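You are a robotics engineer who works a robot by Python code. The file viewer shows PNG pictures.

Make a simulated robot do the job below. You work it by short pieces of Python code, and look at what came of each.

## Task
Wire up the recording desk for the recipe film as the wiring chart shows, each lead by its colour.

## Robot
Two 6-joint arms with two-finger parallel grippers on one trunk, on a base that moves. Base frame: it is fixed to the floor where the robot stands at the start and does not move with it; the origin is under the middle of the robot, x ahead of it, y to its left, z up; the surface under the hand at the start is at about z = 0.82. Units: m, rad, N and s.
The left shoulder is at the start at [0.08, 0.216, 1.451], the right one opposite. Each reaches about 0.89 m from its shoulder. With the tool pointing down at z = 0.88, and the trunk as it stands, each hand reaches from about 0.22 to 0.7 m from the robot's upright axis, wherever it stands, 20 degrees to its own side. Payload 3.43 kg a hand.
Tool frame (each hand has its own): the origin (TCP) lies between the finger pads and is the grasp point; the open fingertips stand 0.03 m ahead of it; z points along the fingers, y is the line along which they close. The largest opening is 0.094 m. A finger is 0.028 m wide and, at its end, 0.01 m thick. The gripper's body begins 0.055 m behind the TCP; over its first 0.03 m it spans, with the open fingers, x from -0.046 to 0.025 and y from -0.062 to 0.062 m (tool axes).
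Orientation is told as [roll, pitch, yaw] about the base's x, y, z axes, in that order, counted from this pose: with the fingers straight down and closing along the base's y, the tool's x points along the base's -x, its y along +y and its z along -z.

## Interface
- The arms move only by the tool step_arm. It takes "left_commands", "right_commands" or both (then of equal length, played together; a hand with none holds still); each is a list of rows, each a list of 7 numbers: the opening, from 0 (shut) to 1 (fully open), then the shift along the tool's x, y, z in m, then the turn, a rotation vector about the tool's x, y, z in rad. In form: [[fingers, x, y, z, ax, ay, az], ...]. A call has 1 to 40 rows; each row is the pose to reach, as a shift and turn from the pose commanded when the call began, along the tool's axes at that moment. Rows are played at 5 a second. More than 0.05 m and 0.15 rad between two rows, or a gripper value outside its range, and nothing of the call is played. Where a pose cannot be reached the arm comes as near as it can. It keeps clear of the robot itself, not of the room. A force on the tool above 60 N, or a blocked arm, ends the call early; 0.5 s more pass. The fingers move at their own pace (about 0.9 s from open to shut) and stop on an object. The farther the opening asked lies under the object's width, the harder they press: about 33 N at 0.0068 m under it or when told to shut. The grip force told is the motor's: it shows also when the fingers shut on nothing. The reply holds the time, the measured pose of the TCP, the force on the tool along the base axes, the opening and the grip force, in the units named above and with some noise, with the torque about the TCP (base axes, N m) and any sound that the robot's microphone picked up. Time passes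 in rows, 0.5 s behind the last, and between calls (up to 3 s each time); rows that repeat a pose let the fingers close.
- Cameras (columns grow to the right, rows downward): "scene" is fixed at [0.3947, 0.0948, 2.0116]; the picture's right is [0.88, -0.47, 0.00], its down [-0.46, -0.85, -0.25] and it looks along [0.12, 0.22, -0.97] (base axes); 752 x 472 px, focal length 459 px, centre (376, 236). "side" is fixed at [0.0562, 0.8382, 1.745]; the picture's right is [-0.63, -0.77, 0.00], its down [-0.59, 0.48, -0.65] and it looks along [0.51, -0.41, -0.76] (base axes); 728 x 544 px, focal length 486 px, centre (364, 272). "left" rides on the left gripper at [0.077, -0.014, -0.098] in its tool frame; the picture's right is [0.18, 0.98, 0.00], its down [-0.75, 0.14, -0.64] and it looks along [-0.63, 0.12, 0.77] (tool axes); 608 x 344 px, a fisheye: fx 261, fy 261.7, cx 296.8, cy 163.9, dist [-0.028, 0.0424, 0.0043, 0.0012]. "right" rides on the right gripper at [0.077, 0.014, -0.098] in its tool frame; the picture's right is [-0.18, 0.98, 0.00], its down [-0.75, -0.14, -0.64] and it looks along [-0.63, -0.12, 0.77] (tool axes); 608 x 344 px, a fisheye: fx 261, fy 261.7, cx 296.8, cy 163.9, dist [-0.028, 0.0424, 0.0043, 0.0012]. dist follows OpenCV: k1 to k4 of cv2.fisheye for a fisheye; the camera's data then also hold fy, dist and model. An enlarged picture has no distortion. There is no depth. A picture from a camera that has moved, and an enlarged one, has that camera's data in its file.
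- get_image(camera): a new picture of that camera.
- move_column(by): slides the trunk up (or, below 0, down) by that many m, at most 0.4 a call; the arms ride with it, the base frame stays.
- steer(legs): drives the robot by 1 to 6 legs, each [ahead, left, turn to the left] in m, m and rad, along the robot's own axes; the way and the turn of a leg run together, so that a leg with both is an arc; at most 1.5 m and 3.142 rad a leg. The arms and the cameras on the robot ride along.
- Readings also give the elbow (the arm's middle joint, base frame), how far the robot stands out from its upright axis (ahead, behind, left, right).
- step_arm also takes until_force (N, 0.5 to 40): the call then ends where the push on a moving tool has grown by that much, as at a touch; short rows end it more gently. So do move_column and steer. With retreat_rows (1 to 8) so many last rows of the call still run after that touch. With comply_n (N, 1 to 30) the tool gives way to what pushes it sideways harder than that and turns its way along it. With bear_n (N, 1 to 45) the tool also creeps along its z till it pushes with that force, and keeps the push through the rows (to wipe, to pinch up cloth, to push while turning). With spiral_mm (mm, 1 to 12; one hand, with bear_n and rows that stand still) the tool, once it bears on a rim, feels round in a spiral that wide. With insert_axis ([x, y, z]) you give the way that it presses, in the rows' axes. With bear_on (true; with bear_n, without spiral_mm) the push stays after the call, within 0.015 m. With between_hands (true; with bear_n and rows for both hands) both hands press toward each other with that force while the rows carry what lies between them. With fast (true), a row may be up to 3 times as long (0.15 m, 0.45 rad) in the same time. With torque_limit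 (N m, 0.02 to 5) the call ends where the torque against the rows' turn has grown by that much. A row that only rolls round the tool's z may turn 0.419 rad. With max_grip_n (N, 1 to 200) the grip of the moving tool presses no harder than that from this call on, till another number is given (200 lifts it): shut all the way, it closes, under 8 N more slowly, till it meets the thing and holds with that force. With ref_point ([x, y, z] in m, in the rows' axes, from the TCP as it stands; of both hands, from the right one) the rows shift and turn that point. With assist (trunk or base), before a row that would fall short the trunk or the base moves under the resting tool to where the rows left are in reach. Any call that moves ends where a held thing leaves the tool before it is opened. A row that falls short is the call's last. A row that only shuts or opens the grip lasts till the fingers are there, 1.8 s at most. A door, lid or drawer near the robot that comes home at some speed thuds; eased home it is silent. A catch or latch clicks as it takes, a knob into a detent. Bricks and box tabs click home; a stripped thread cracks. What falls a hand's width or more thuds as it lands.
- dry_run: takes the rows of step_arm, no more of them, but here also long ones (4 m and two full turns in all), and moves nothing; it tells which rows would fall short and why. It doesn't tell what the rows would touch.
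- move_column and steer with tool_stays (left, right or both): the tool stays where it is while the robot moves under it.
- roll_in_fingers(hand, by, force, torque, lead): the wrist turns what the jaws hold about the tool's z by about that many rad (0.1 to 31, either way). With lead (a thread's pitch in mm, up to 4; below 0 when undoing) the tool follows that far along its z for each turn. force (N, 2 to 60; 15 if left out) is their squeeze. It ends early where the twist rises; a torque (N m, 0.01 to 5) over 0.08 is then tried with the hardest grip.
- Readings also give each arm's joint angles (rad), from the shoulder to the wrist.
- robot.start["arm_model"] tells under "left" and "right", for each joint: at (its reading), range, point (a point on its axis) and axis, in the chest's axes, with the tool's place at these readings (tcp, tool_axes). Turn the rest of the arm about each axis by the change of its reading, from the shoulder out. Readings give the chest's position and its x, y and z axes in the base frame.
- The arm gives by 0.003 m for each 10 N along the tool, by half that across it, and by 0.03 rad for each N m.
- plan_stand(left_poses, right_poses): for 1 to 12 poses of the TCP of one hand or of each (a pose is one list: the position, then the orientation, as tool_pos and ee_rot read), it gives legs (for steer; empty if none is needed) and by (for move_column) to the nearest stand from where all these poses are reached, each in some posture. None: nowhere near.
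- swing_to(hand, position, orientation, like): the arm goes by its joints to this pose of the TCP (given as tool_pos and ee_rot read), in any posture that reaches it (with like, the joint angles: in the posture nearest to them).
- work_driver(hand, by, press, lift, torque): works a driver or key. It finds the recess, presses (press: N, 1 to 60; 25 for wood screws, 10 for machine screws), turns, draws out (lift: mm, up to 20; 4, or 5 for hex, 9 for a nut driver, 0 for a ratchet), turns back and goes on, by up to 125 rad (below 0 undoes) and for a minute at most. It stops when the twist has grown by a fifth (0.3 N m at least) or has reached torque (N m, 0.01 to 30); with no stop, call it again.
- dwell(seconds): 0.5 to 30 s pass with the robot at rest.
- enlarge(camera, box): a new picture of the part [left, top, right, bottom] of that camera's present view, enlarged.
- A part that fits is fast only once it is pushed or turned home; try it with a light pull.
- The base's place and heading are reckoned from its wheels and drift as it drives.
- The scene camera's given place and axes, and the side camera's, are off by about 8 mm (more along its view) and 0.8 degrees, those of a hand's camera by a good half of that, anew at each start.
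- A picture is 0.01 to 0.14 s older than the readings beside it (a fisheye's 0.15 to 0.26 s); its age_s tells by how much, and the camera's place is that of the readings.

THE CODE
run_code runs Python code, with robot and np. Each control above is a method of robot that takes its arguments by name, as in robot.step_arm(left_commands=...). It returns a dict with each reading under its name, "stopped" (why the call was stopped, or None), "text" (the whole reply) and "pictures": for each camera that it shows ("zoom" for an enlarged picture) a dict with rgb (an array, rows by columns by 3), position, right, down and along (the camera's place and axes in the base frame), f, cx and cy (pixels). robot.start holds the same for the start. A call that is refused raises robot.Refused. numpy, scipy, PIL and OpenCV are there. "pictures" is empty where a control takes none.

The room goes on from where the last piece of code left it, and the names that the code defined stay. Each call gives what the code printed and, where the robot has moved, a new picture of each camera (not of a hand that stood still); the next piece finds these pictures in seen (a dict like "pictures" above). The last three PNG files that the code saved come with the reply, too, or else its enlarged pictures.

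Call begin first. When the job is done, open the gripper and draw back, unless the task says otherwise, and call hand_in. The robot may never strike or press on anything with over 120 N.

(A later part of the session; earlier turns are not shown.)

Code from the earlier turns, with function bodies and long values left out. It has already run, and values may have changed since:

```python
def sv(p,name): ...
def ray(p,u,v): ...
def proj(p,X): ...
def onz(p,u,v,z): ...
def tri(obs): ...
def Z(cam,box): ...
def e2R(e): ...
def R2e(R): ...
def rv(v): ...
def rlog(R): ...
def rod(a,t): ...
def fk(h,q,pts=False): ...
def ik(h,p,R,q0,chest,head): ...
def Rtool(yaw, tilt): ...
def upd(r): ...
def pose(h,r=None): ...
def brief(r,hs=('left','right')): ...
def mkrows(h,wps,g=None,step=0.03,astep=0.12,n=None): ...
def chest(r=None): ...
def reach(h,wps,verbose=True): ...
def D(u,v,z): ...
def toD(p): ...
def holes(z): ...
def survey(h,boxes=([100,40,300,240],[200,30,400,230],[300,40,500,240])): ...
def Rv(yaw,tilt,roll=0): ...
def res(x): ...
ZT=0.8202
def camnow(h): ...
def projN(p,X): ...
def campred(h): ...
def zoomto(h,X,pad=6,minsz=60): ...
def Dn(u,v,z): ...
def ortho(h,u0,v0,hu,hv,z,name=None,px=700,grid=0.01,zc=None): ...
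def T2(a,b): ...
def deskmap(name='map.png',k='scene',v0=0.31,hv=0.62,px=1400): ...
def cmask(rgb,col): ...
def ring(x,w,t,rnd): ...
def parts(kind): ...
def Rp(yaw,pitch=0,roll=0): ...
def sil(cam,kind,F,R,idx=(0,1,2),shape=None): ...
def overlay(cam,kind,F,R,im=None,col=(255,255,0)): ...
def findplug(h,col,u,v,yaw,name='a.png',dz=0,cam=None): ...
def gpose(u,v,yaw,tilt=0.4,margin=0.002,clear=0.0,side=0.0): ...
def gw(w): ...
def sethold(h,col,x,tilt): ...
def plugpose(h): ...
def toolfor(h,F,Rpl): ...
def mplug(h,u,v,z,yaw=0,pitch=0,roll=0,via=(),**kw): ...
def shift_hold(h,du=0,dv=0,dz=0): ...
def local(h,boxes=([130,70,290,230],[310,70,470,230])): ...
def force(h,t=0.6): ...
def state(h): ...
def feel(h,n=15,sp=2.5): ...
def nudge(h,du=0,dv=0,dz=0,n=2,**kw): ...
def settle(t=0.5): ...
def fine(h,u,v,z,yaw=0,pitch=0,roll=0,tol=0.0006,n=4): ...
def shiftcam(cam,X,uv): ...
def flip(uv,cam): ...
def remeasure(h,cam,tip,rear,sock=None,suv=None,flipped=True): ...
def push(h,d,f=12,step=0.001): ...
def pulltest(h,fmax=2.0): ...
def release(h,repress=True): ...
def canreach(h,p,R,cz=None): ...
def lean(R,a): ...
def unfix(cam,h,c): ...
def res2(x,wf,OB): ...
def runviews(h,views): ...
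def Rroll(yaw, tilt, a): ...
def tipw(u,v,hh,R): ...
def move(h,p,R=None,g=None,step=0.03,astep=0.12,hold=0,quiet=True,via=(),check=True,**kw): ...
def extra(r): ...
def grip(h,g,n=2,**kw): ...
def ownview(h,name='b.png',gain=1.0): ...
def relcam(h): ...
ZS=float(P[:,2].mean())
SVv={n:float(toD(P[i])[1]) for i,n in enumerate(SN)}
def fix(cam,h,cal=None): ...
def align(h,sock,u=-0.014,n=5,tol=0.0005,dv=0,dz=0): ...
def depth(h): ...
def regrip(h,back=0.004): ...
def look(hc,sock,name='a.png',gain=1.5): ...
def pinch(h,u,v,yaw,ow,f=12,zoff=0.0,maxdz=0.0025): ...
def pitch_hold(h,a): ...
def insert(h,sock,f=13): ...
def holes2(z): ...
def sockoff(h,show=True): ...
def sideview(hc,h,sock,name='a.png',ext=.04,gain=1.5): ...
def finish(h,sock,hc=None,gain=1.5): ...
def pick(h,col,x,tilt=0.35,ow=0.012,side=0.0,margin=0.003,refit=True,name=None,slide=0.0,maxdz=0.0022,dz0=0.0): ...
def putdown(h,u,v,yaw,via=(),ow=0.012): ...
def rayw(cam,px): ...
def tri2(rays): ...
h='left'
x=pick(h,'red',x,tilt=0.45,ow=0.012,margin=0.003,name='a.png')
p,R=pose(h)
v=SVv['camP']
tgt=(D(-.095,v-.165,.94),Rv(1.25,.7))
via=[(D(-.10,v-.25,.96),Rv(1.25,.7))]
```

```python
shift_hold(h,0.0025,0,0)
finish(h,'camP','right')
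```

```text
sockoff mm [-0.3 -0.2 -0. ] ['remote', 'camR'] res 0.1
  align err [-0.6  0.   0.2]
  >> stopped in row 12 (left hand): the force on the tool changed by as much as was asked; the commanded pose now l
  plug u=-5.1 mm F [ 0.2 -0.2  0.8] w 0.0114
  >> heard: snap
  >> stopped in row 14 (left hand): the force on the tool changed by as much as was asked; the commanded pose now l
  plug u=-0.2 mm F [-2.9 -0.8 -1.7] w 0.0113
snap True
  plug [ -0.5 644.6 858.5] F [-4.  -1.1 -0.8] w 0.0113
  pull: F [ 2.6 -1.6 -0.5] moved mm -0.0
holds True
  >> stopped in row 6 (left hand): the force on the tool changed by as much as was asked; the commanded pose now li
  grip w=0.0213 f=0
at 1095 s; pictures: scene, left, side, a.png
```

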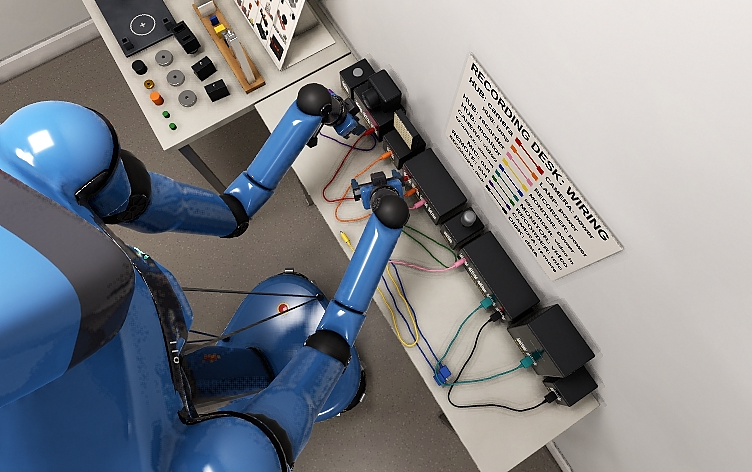

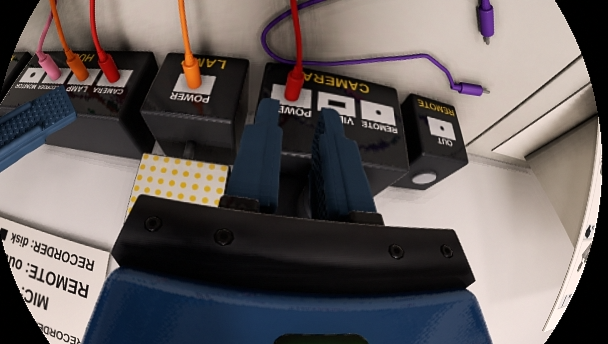

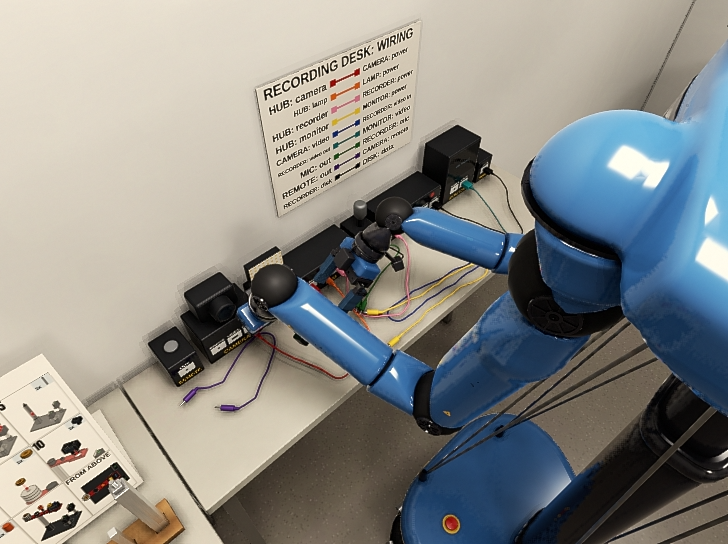

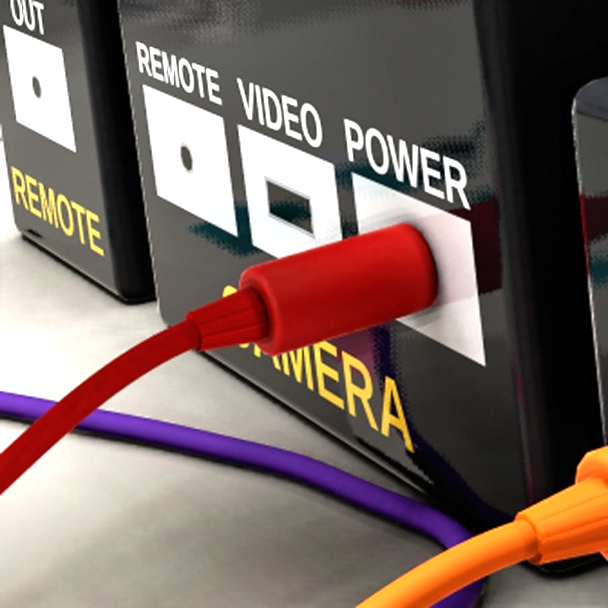

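```python
move(h,D(-.07,.81,.94),lean(Rv(1.6,0.2),0.2),via=[(D(-.09,.70,.97),Rv(0.6,.4))],g=gw(0.024),hold=2); settle(0.6)
x=findplug(h,'purple',-.036,.838,1.75,name='a.png')
ortho('left',-0.03,0.80,0.09,0.09,ZT+.006,'b.png')
ortho('left',0.02,0.78,0.06,0.09,0.90,'c.png')
```

```text
plug purple u,v,yaw [-0.0371  0.8341  1.8027] fill 0.905
at 1099 s; pictures: scene, left, side, a.png, b.png, c.png
```

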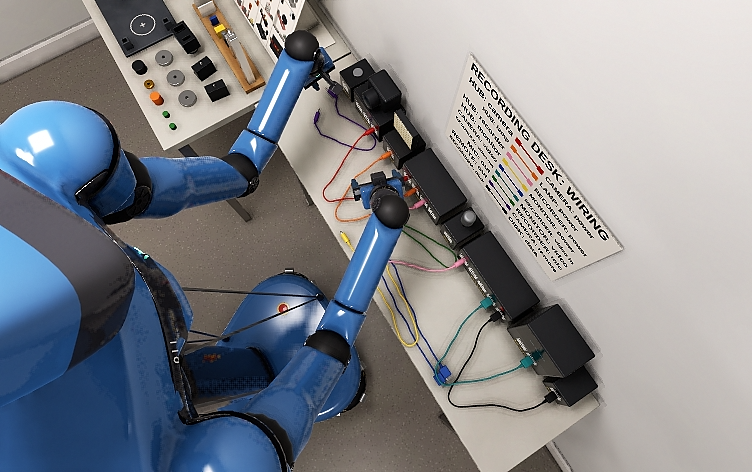

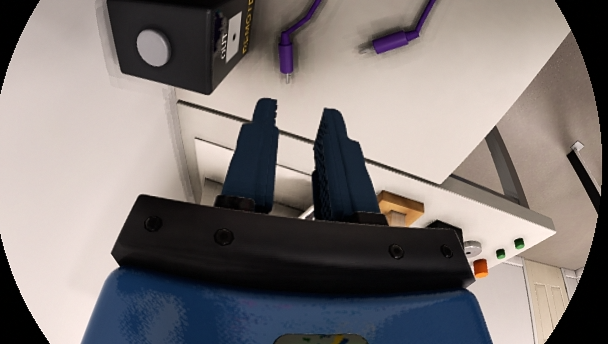

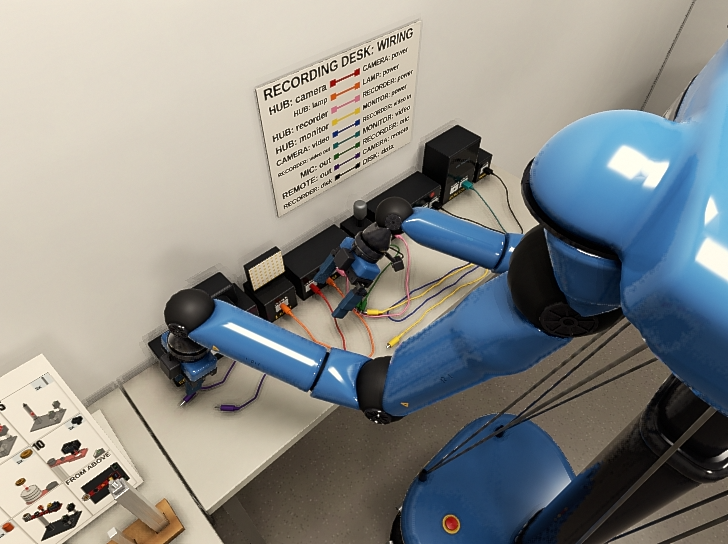

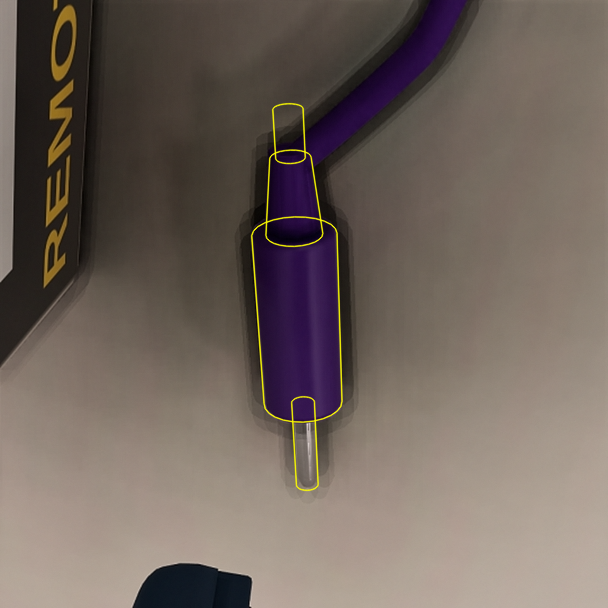

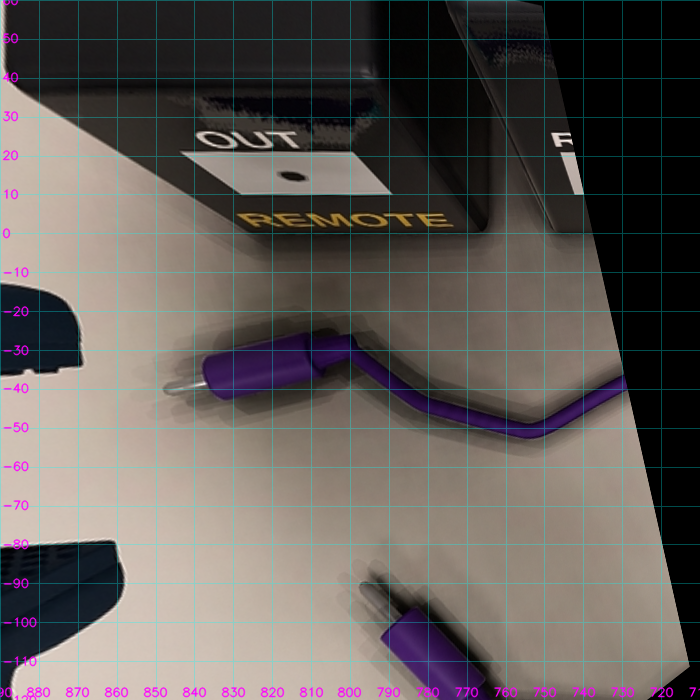

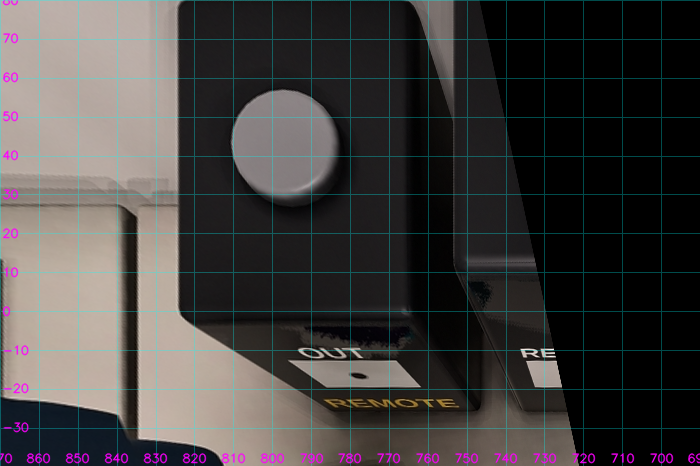

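```python
R=lean(Rv(1.8,0.0),0.15)
tip=D(-.0352,.828,ZT+0.0035)   # fingertip centre
p=tip-R[:,2]*0.03
print(toD(p))
move(h,p+[0,0,0.03],R,g=gw(0.022),hold=2)
r=move(h,p+[0,0,0.001],R,step=0.003,until_force=3); print(r['stopped'],toD(pose(h)[0]),force(h))
r=grip(h,0.0,4,max_grip_n=15)
settle(0.5)
sv(Z('side',[150,340,260,430]),'a.png')
```

```text
[-0.0397  0.828   0.8534]
None [-0.04    0.8303  0.853 ] [ 0.1384 -0.9115  0.6   ]
  grip w=0.0110 f=13
at 1106 s; pictures: scene, left, side, a.png
```

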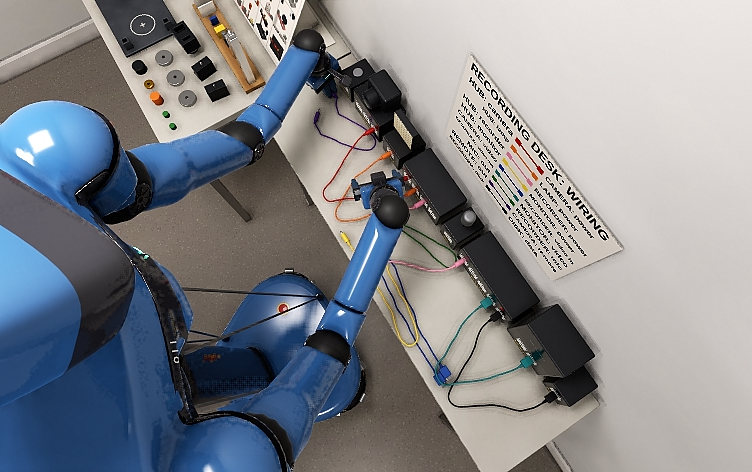

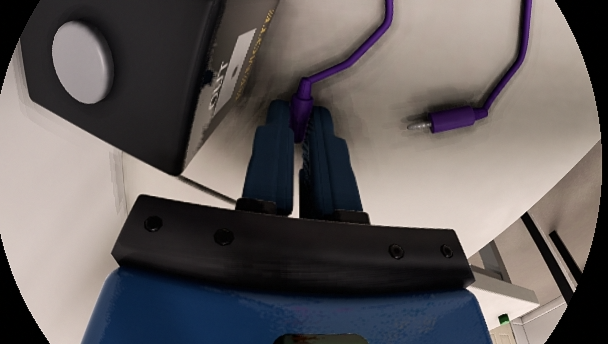

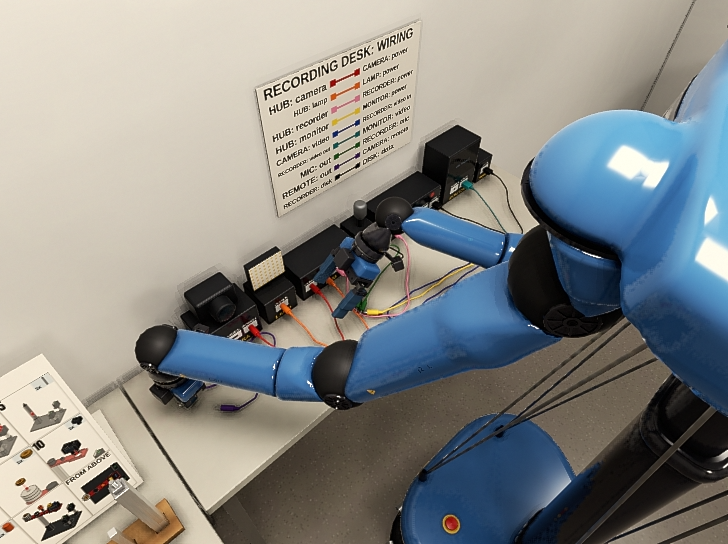

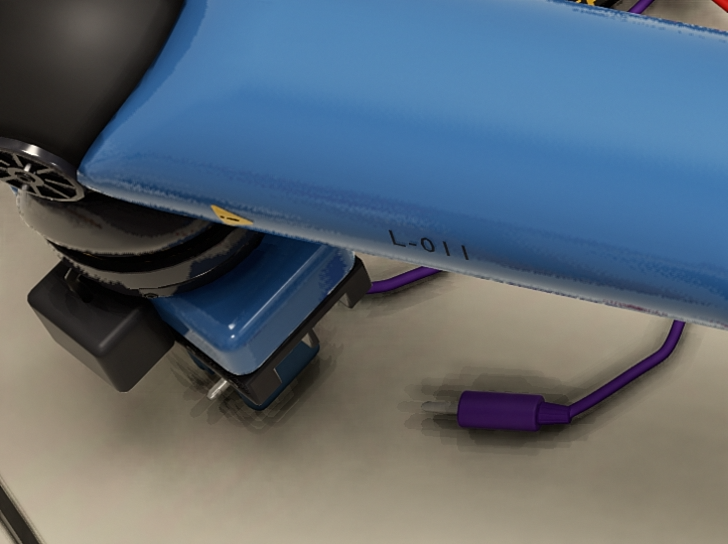

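```python
p,R=pose(h)
R2=lean(Rv(0.75,0.0),0.05); p2=D(-.066,.845,ZT+0.0035)-R2[:,2]*0.03
r=move(h,p2,R2,via=[(p+Rp(0)@[-0.018,0.008,0.006],R),(p2+[0,0,0.006],R2)],step=0.005,astep=0.06,until_force=4); print(r['stopped'])
grip(h,gw(.022),2,max_grip_n=200)
p,R=pose(h); move(h,p+[0,0,0.03],R,step=0.008)
move(h,D(-.095,.81,.91),Rv(0.75,0.45),g=gw(0.024),hold=2); settle(0.6)
ortho('left',-0.08,0.81,0.08,0.08,ZT+.006,'a.png')
```

```text
stopped in row 25 (left hand): the force on the tool changed by as much as was asked; the commanded pose now lies on the row's line, as far along as the tool got
  grip w=0.0219 f=0
at 1116 s; pictures: scene, left, side, a.png
```

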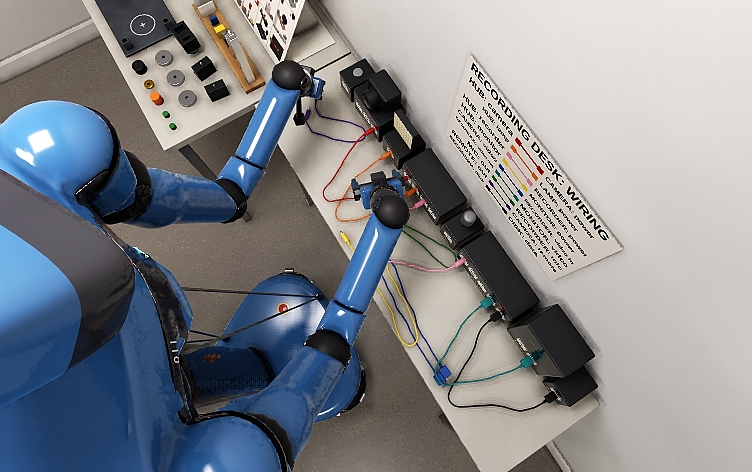

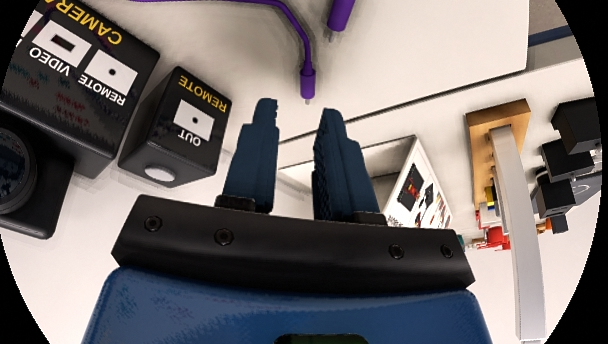

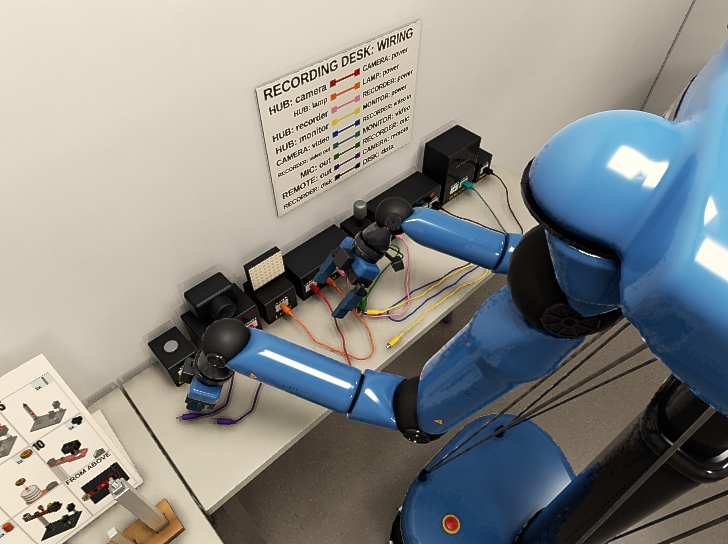

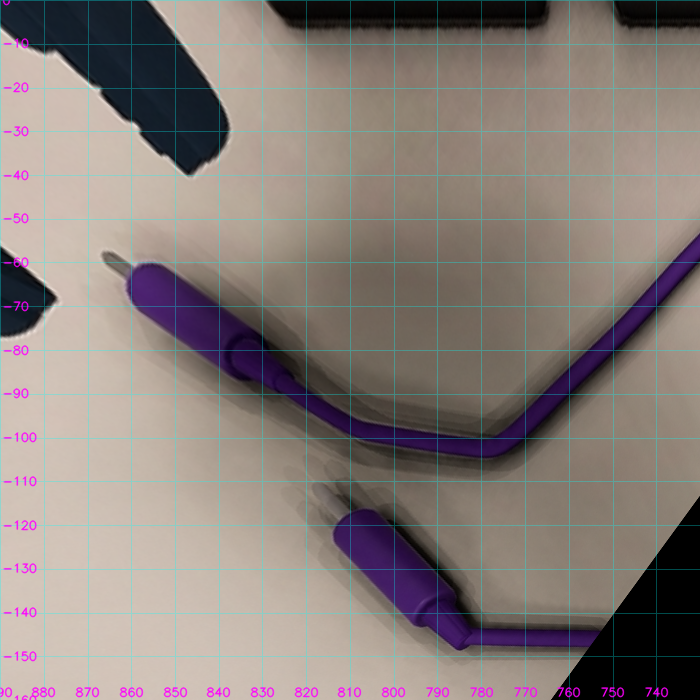

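```python
x=findplug(h,'purple',-.063,.857,0.9,name='a.png')
x=pick(h,'purple',x,tilt=0.45,ow=0.012,margin=0.002,name='a.png')
p,R=pose(h); move(h,p+[0,0,0.05],R,step=0.008,hold=1)
v=SVv['camR']
mplug(h,-.045,v,ZS+.012,0,via=[(-.065,.80,.90,0.5)],step=0.01,astep=0.05)
tgt=(D(-.095,v-.165,.94),Rv(1.25,.7))
print(reach('right',[tgt])[0])
ownview(h,'b.png',2.0)
```

```text
plug purple u,v,yaw [-0.0668  0.8542  0.9506] fill 0.948
plug purple u,v,yaw [-0.0662  0.8518  0.9481] fill 0.936
touch dz 0.0003
  grip w=0.0106 f=33
hold [-0.0121  0.      0.0361]
(np.float64(7.444982035045504e-06), np.float64(0.7858307368476434))
at 1129 s; pictures: scene, left, side, a.png, b.png
```

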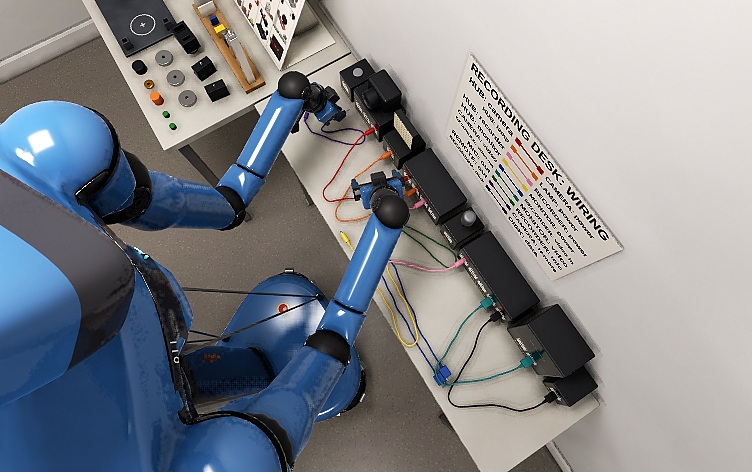

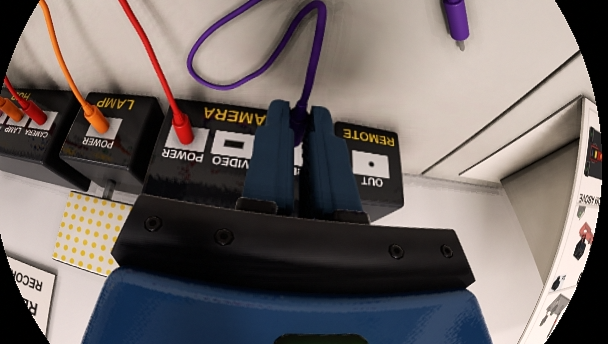

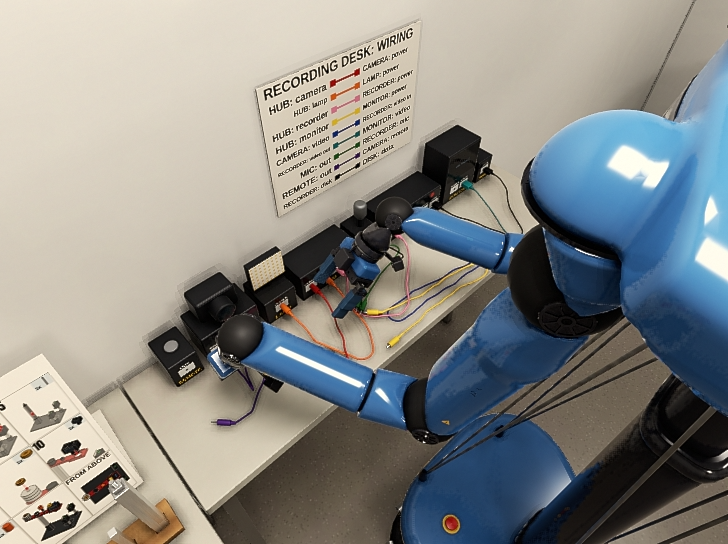

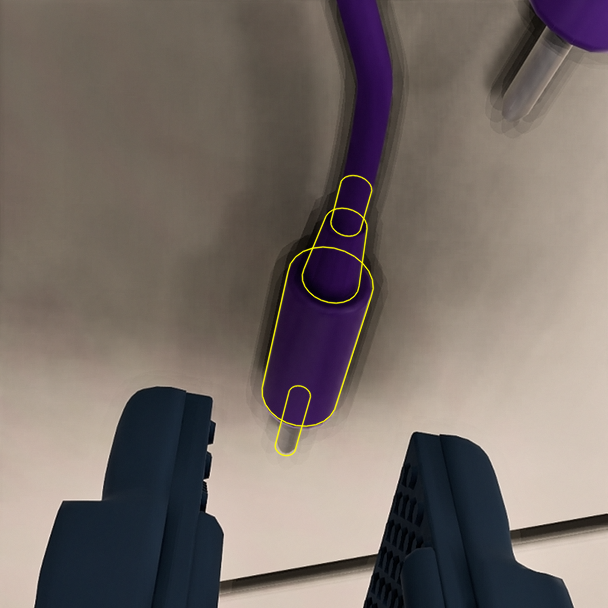

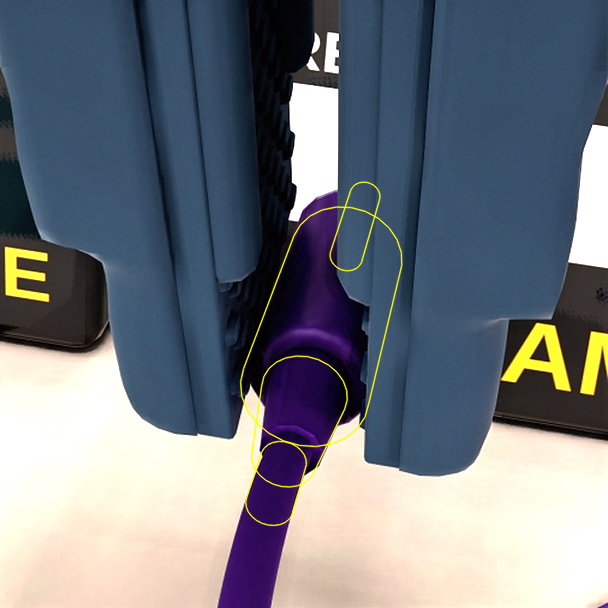

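```python
move('right',*tgt,step=0.015,astep=0.1)
align(h,'camR',u=-0.022,n=2)
sideview('right',h,'camR','c.png')
```

```text
sockoff mm [-1.2 -1.3 -0.6] ['camV', 'remote'] res 0.2
  align err [-1.8  0.1  0.4]
  anchored on camR
  px/mm 7.0
at 1133 s; pictures: scene, right, left, side, c.png
```

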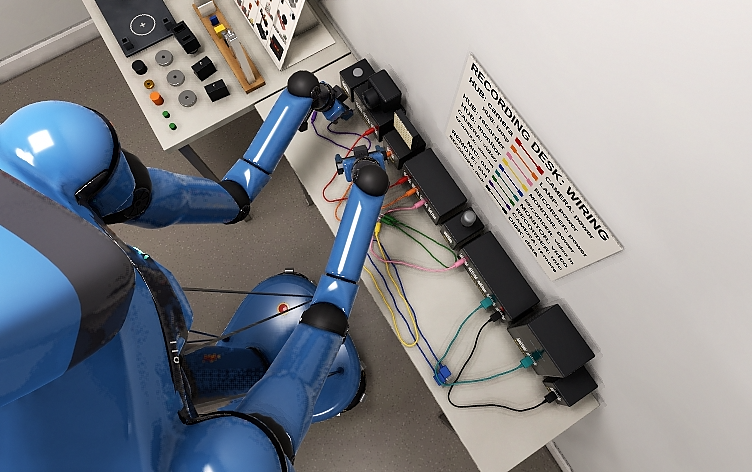

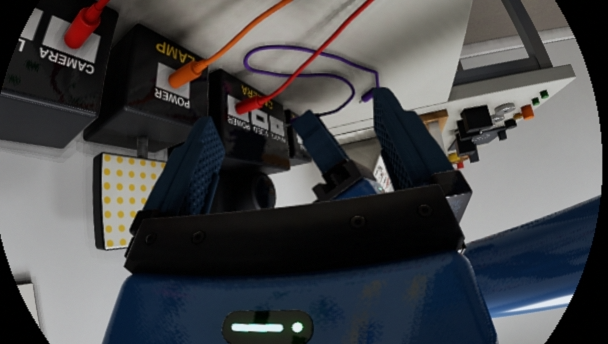

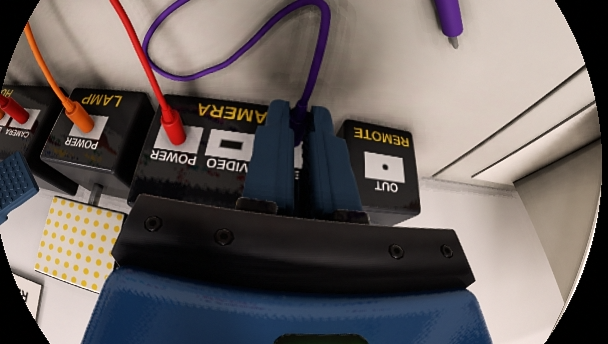

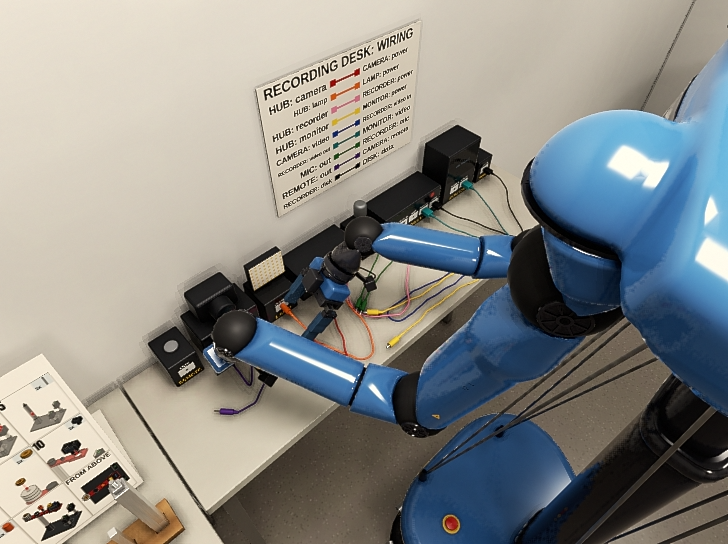

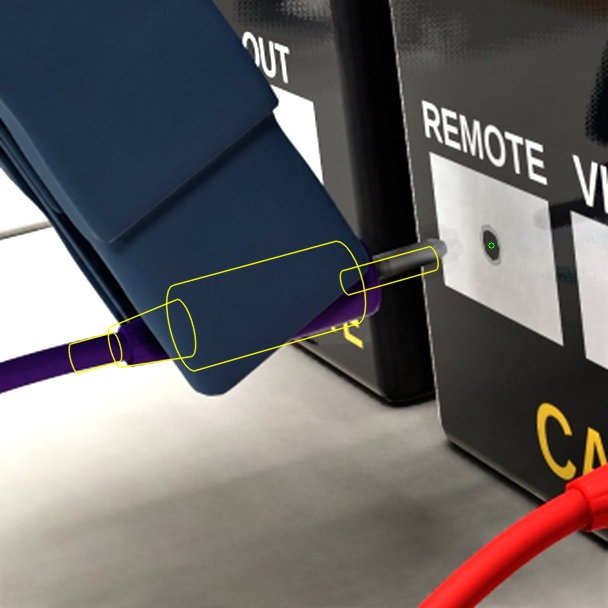

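```python
shift_hold(h,0.002,0,0.0007); pitch_hold(h,0.02)
align(h,'camR',u=-0.018,n=3)
sideview('right',h,'camR','c.png',ext=.03); ownview(h,'b.png',2.0)
```

```text
sockoff mm [-0.6  0.   0.3] ['camV', 'remote'] res 0.2
  align err [-0.1  1.3  0.7]
  align err [-0.5  0.5  0.2]
  anchored on camR
  px/mm 6.9
at 1137 s; pictures: scene, left, side, c.png, b.png
```

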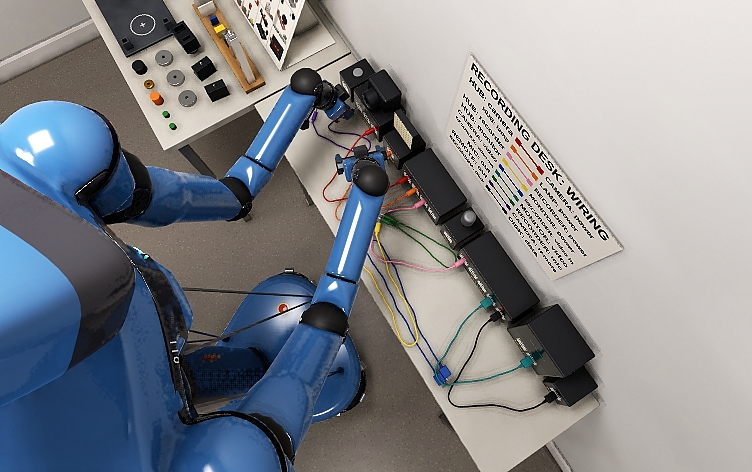

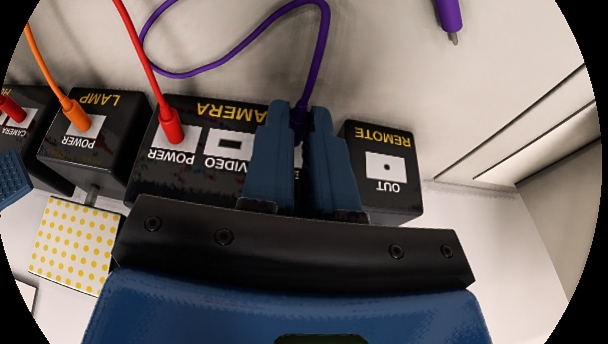

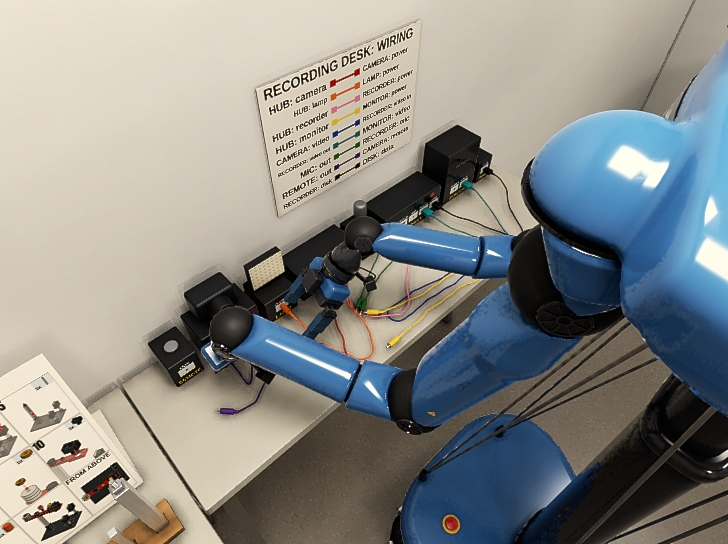

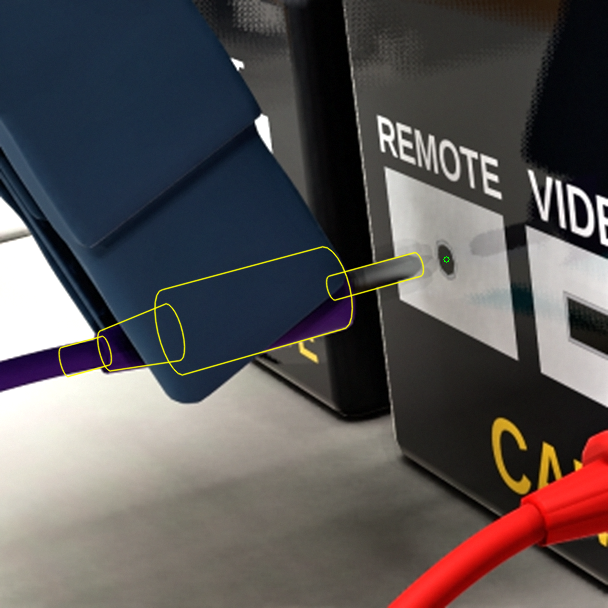

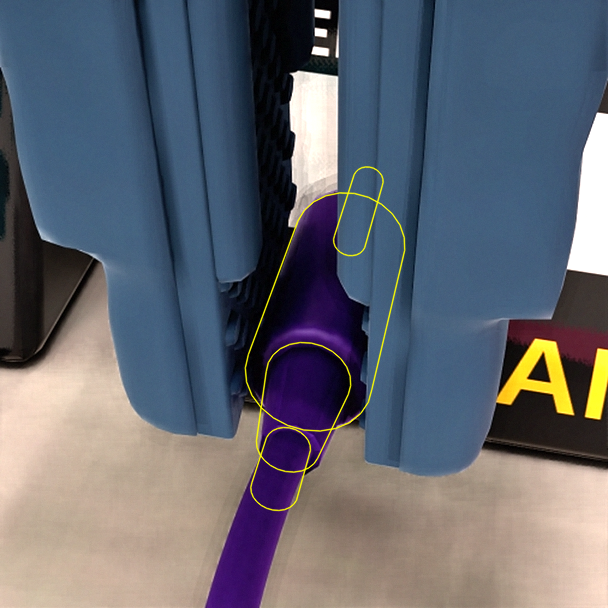

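```python
finish(h,'camR','right')
```

```text
sockoff mm [-0.6 -0.4 -0.3] ['camV', 'remote'] res 0.2
  align err [-0.4  0.1  0.8]
  align err [-0.4  0.1  0.8]
  align err [-0.2  0.2  0.4]
  plug u=-6.4 mm F [-3.6  1.2  0.1] w 0.0106
  >> heard: snap
  >> stopped in row 16 (left hand): the force on the tool changed by as much as was asked; the commanded pose now l
  plug u=-0.2 mm F [-7.1 -0.3 -0.3] w 0.0106
snap True
  plug [ -0.8 724.  859.9] F [-6.9  0.5  1.3] w 0.0106
  pull: F [ 4.3  3.4 -0.8] moved mm -0.0
holds True
  grip w=0.0196 f=0
at 1161 s; pictures: scene, left, side, a.png
```

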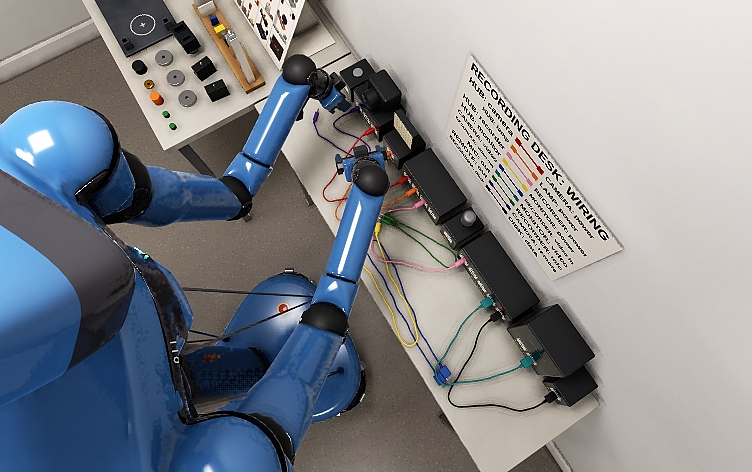

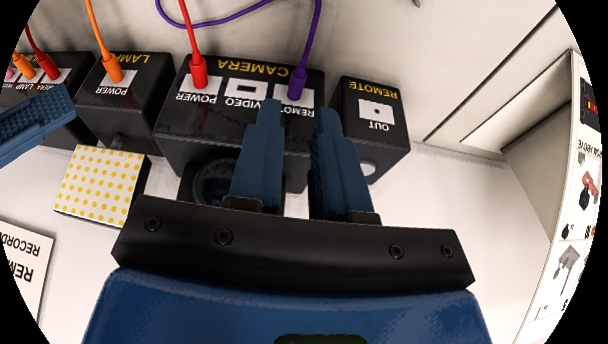

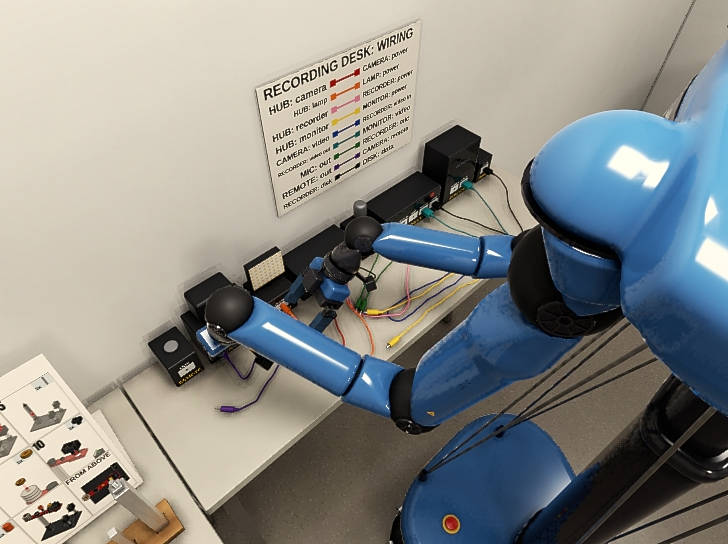

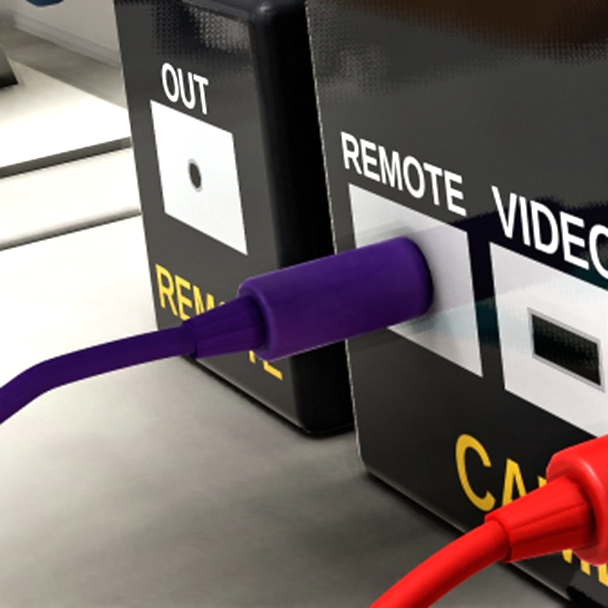

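```python
p,R=gpose(-.10,.795,0.75,0.36)
move(h,p+[0,0,0.05],R,via=[(D(-.10,.76,.95),Rv(0.4,.42))],g=gw(.024),hold=2); settle(0.6)
ortho('left',-0.10,0.77,0.07,0.08,ZT+.006,'c.png')
x=findplug(h,'purple',-.10,.793,0.75,name='a.png')
```

```text
plug purple u,v,yaw [-0.1022  0.7892  0.7768] fill 0.921
at 1164 s; pictures: scene, left, side, c.png, a.png
```

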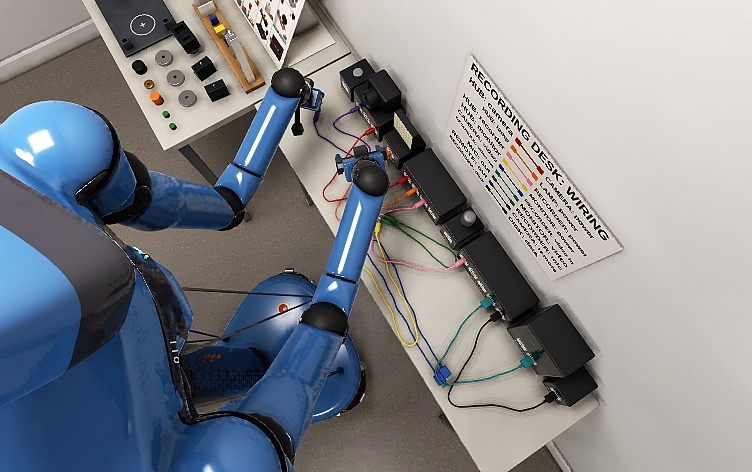

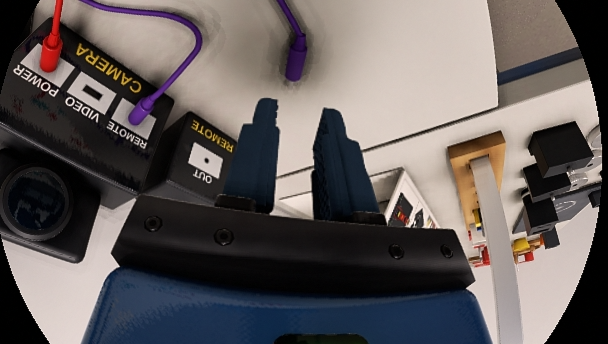

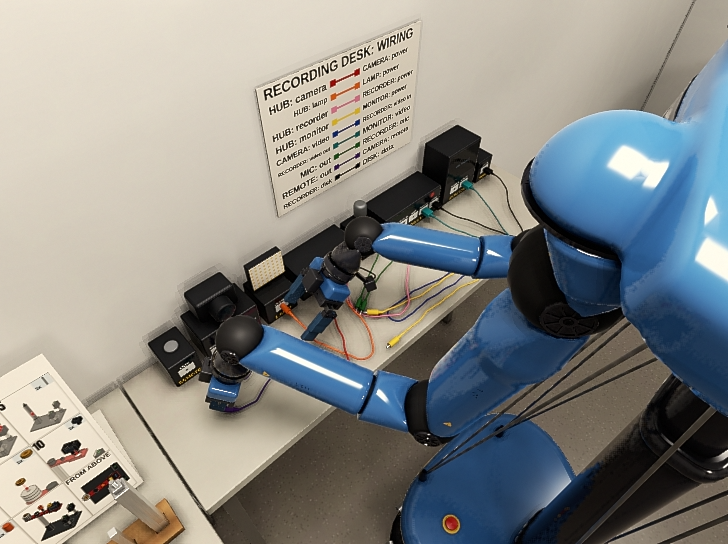

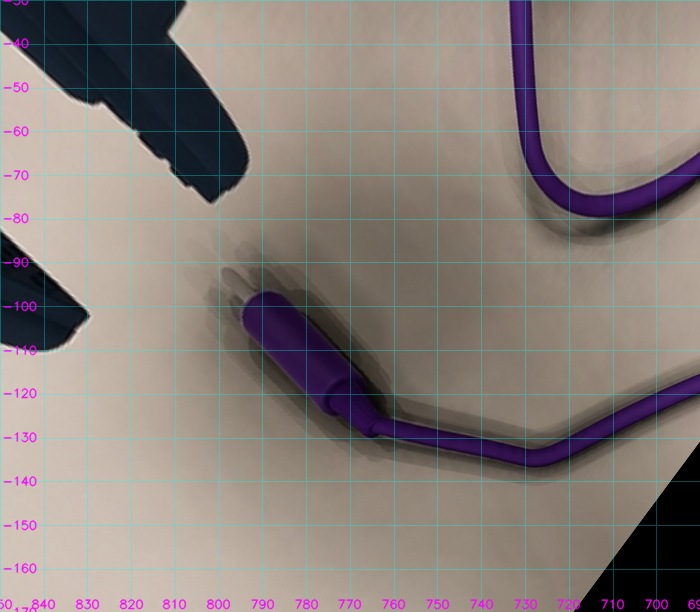

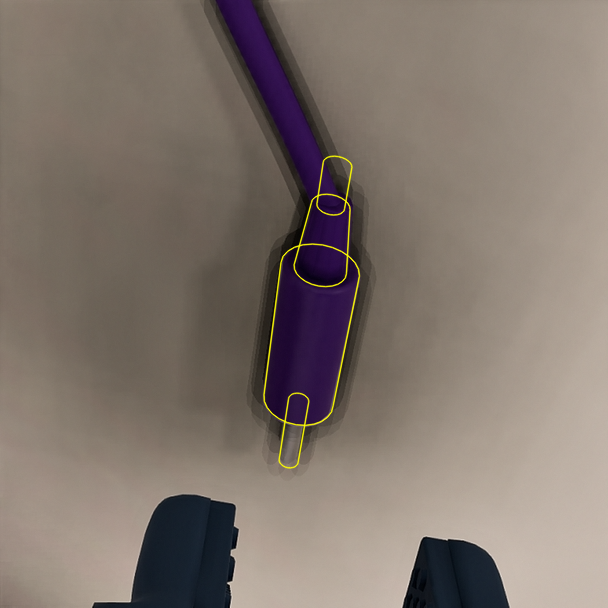

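```python
x=pick(h,'purple',x,tilt=0.38,ow=0.012,margin=0.002,name='a.png')
p,R=pose(h); move(h,p+[0,0,0.04],R,step=0.008,hold=1)
v=SVv['remote']
mplug(h,-.045,v,ZS+.010,0,step=0.008,astep=0.05)
tgt=(D(-.095,v-.165,.94),Rv(1.25,.7))
w=reach('right',[tgt])[0]; print(w)
if w[0]>0.002: tgt=(D(-.10,v-.19,.945),Rv(1.25,.75)); print(reach('right',[tgt])[0])
move('right',*tgt,step=0.015,astep=0.1)
align(h,'remote',u=-0.021,n=2)
ownview(h,'b.png',2.0); sideview('right',h,'remote','c.png',ext=.03)
```

```text
plug purple u,v,yaw [-0.1029  0.7903  0.7847] fill 0.913
touch dz 0.0010
  grip w=0.0107 f=33
hold [-0.0132  0.      0.0354]
(np.float64(5.3953388991174744e-05), np.float64(0.9391697059948059))
  sockoff mm [-0.5 -1.5  0.9] ['camV'] res 0.1
  align err [-2.5  0.4  0.4]
  anchored on remote
  px/mm 7.0
at 1180 s; pictures: scene, right, left, side, a.png, b.png, c.png
```

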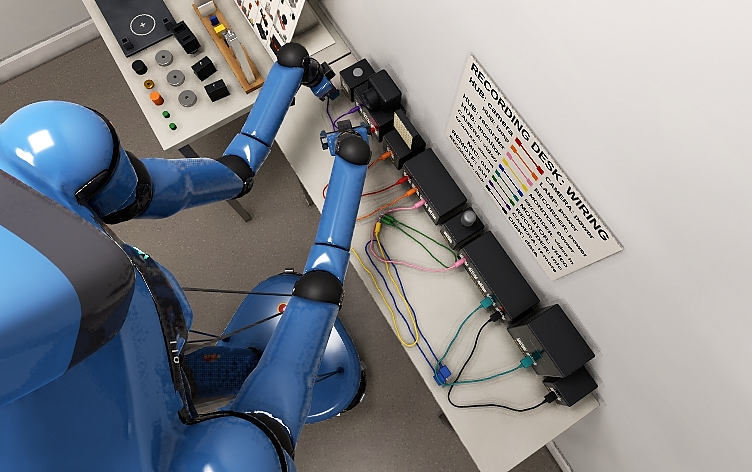

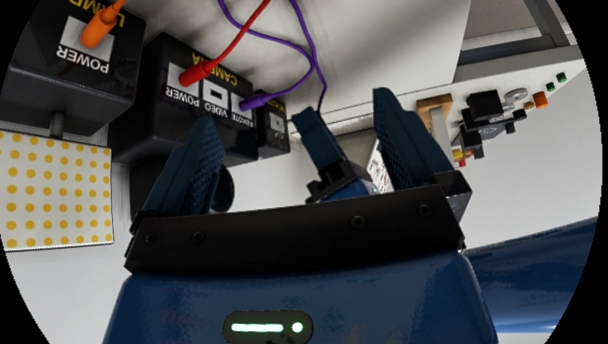

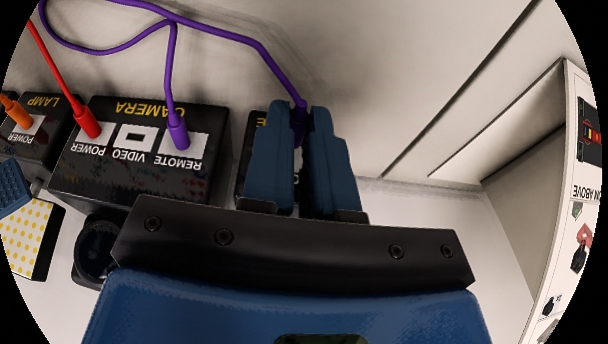

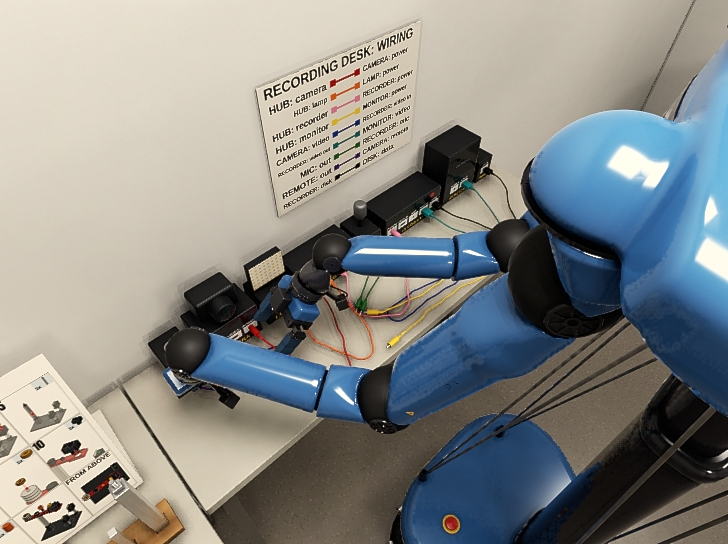

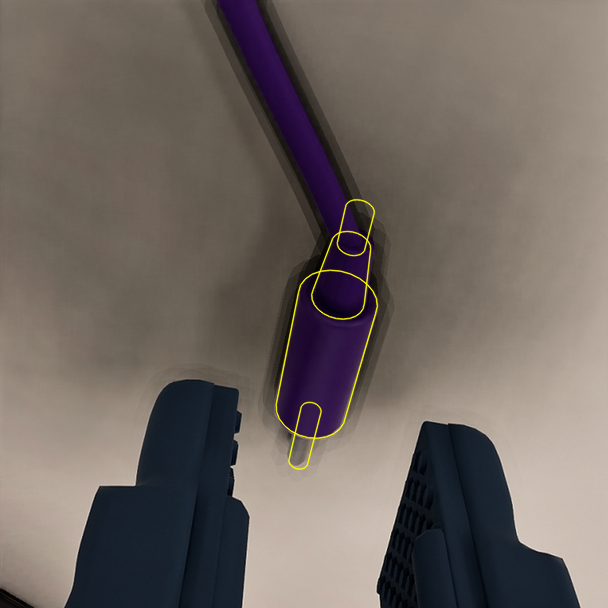

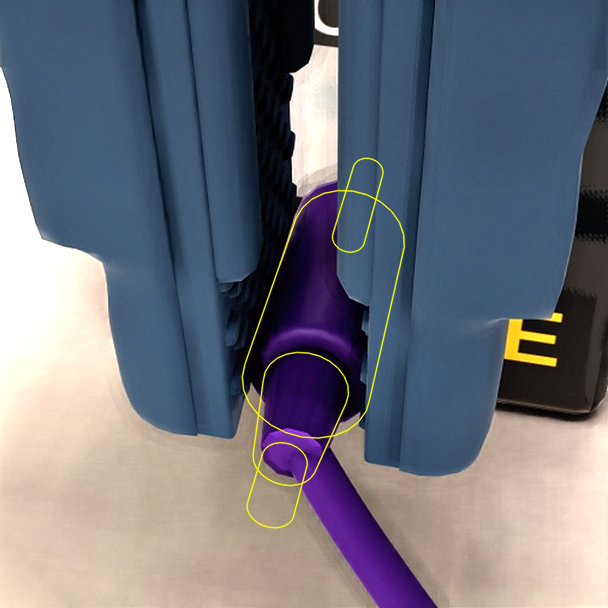

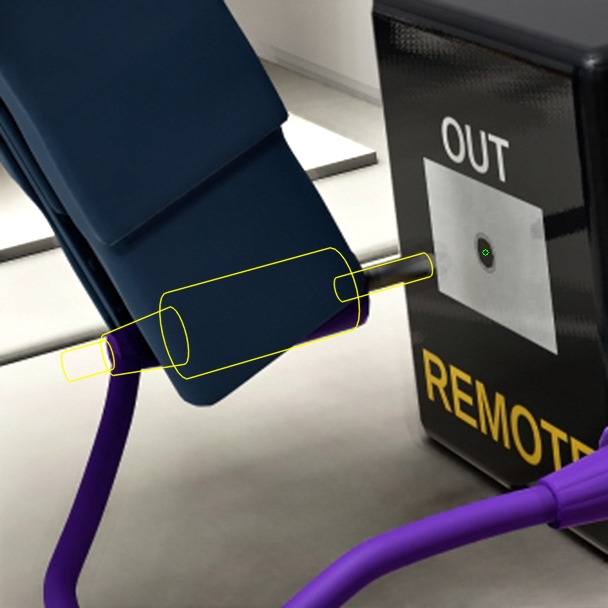

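```python
shift_hold(h,0.0012,0,0)
finish(h,'remote','right')
```

```text
sockoff mm [-0.9 -2.4  1.1] ['camV'] res 0.1
  align err [-1.9  1.7 -1.5]
  align err [ 0.6 -0.5 -0.8]
  align err [-1.3  0.8  0.4]
  align err [-1.2  0.9  0.4]
  plug u=-5.8 mm F [-4.3 -3.  -1.9] w 0.0107
  >> heard: snap
  >> stopped in row 15 (left hand): the force on the tool changed by as much as was asked; the commanded pose now l
  plug u=-0.4 mm F [-4.8  2.2 -2.5] w 0.0107
snap True
  plug [ -1.  798.1 859.6] F [-6.6  2.3 -1.6] w 0.0107
  pull: F [ 4.2  2.4 -0.8] moved mm 0.1
holds True
  >> stopped in row 6 (left hand): the force on the tool changed by as much as was asked; the commanded pose now li
  grip w=0.0198 f=0
at 1205 s; pictures: scene, left, side, a.png
```

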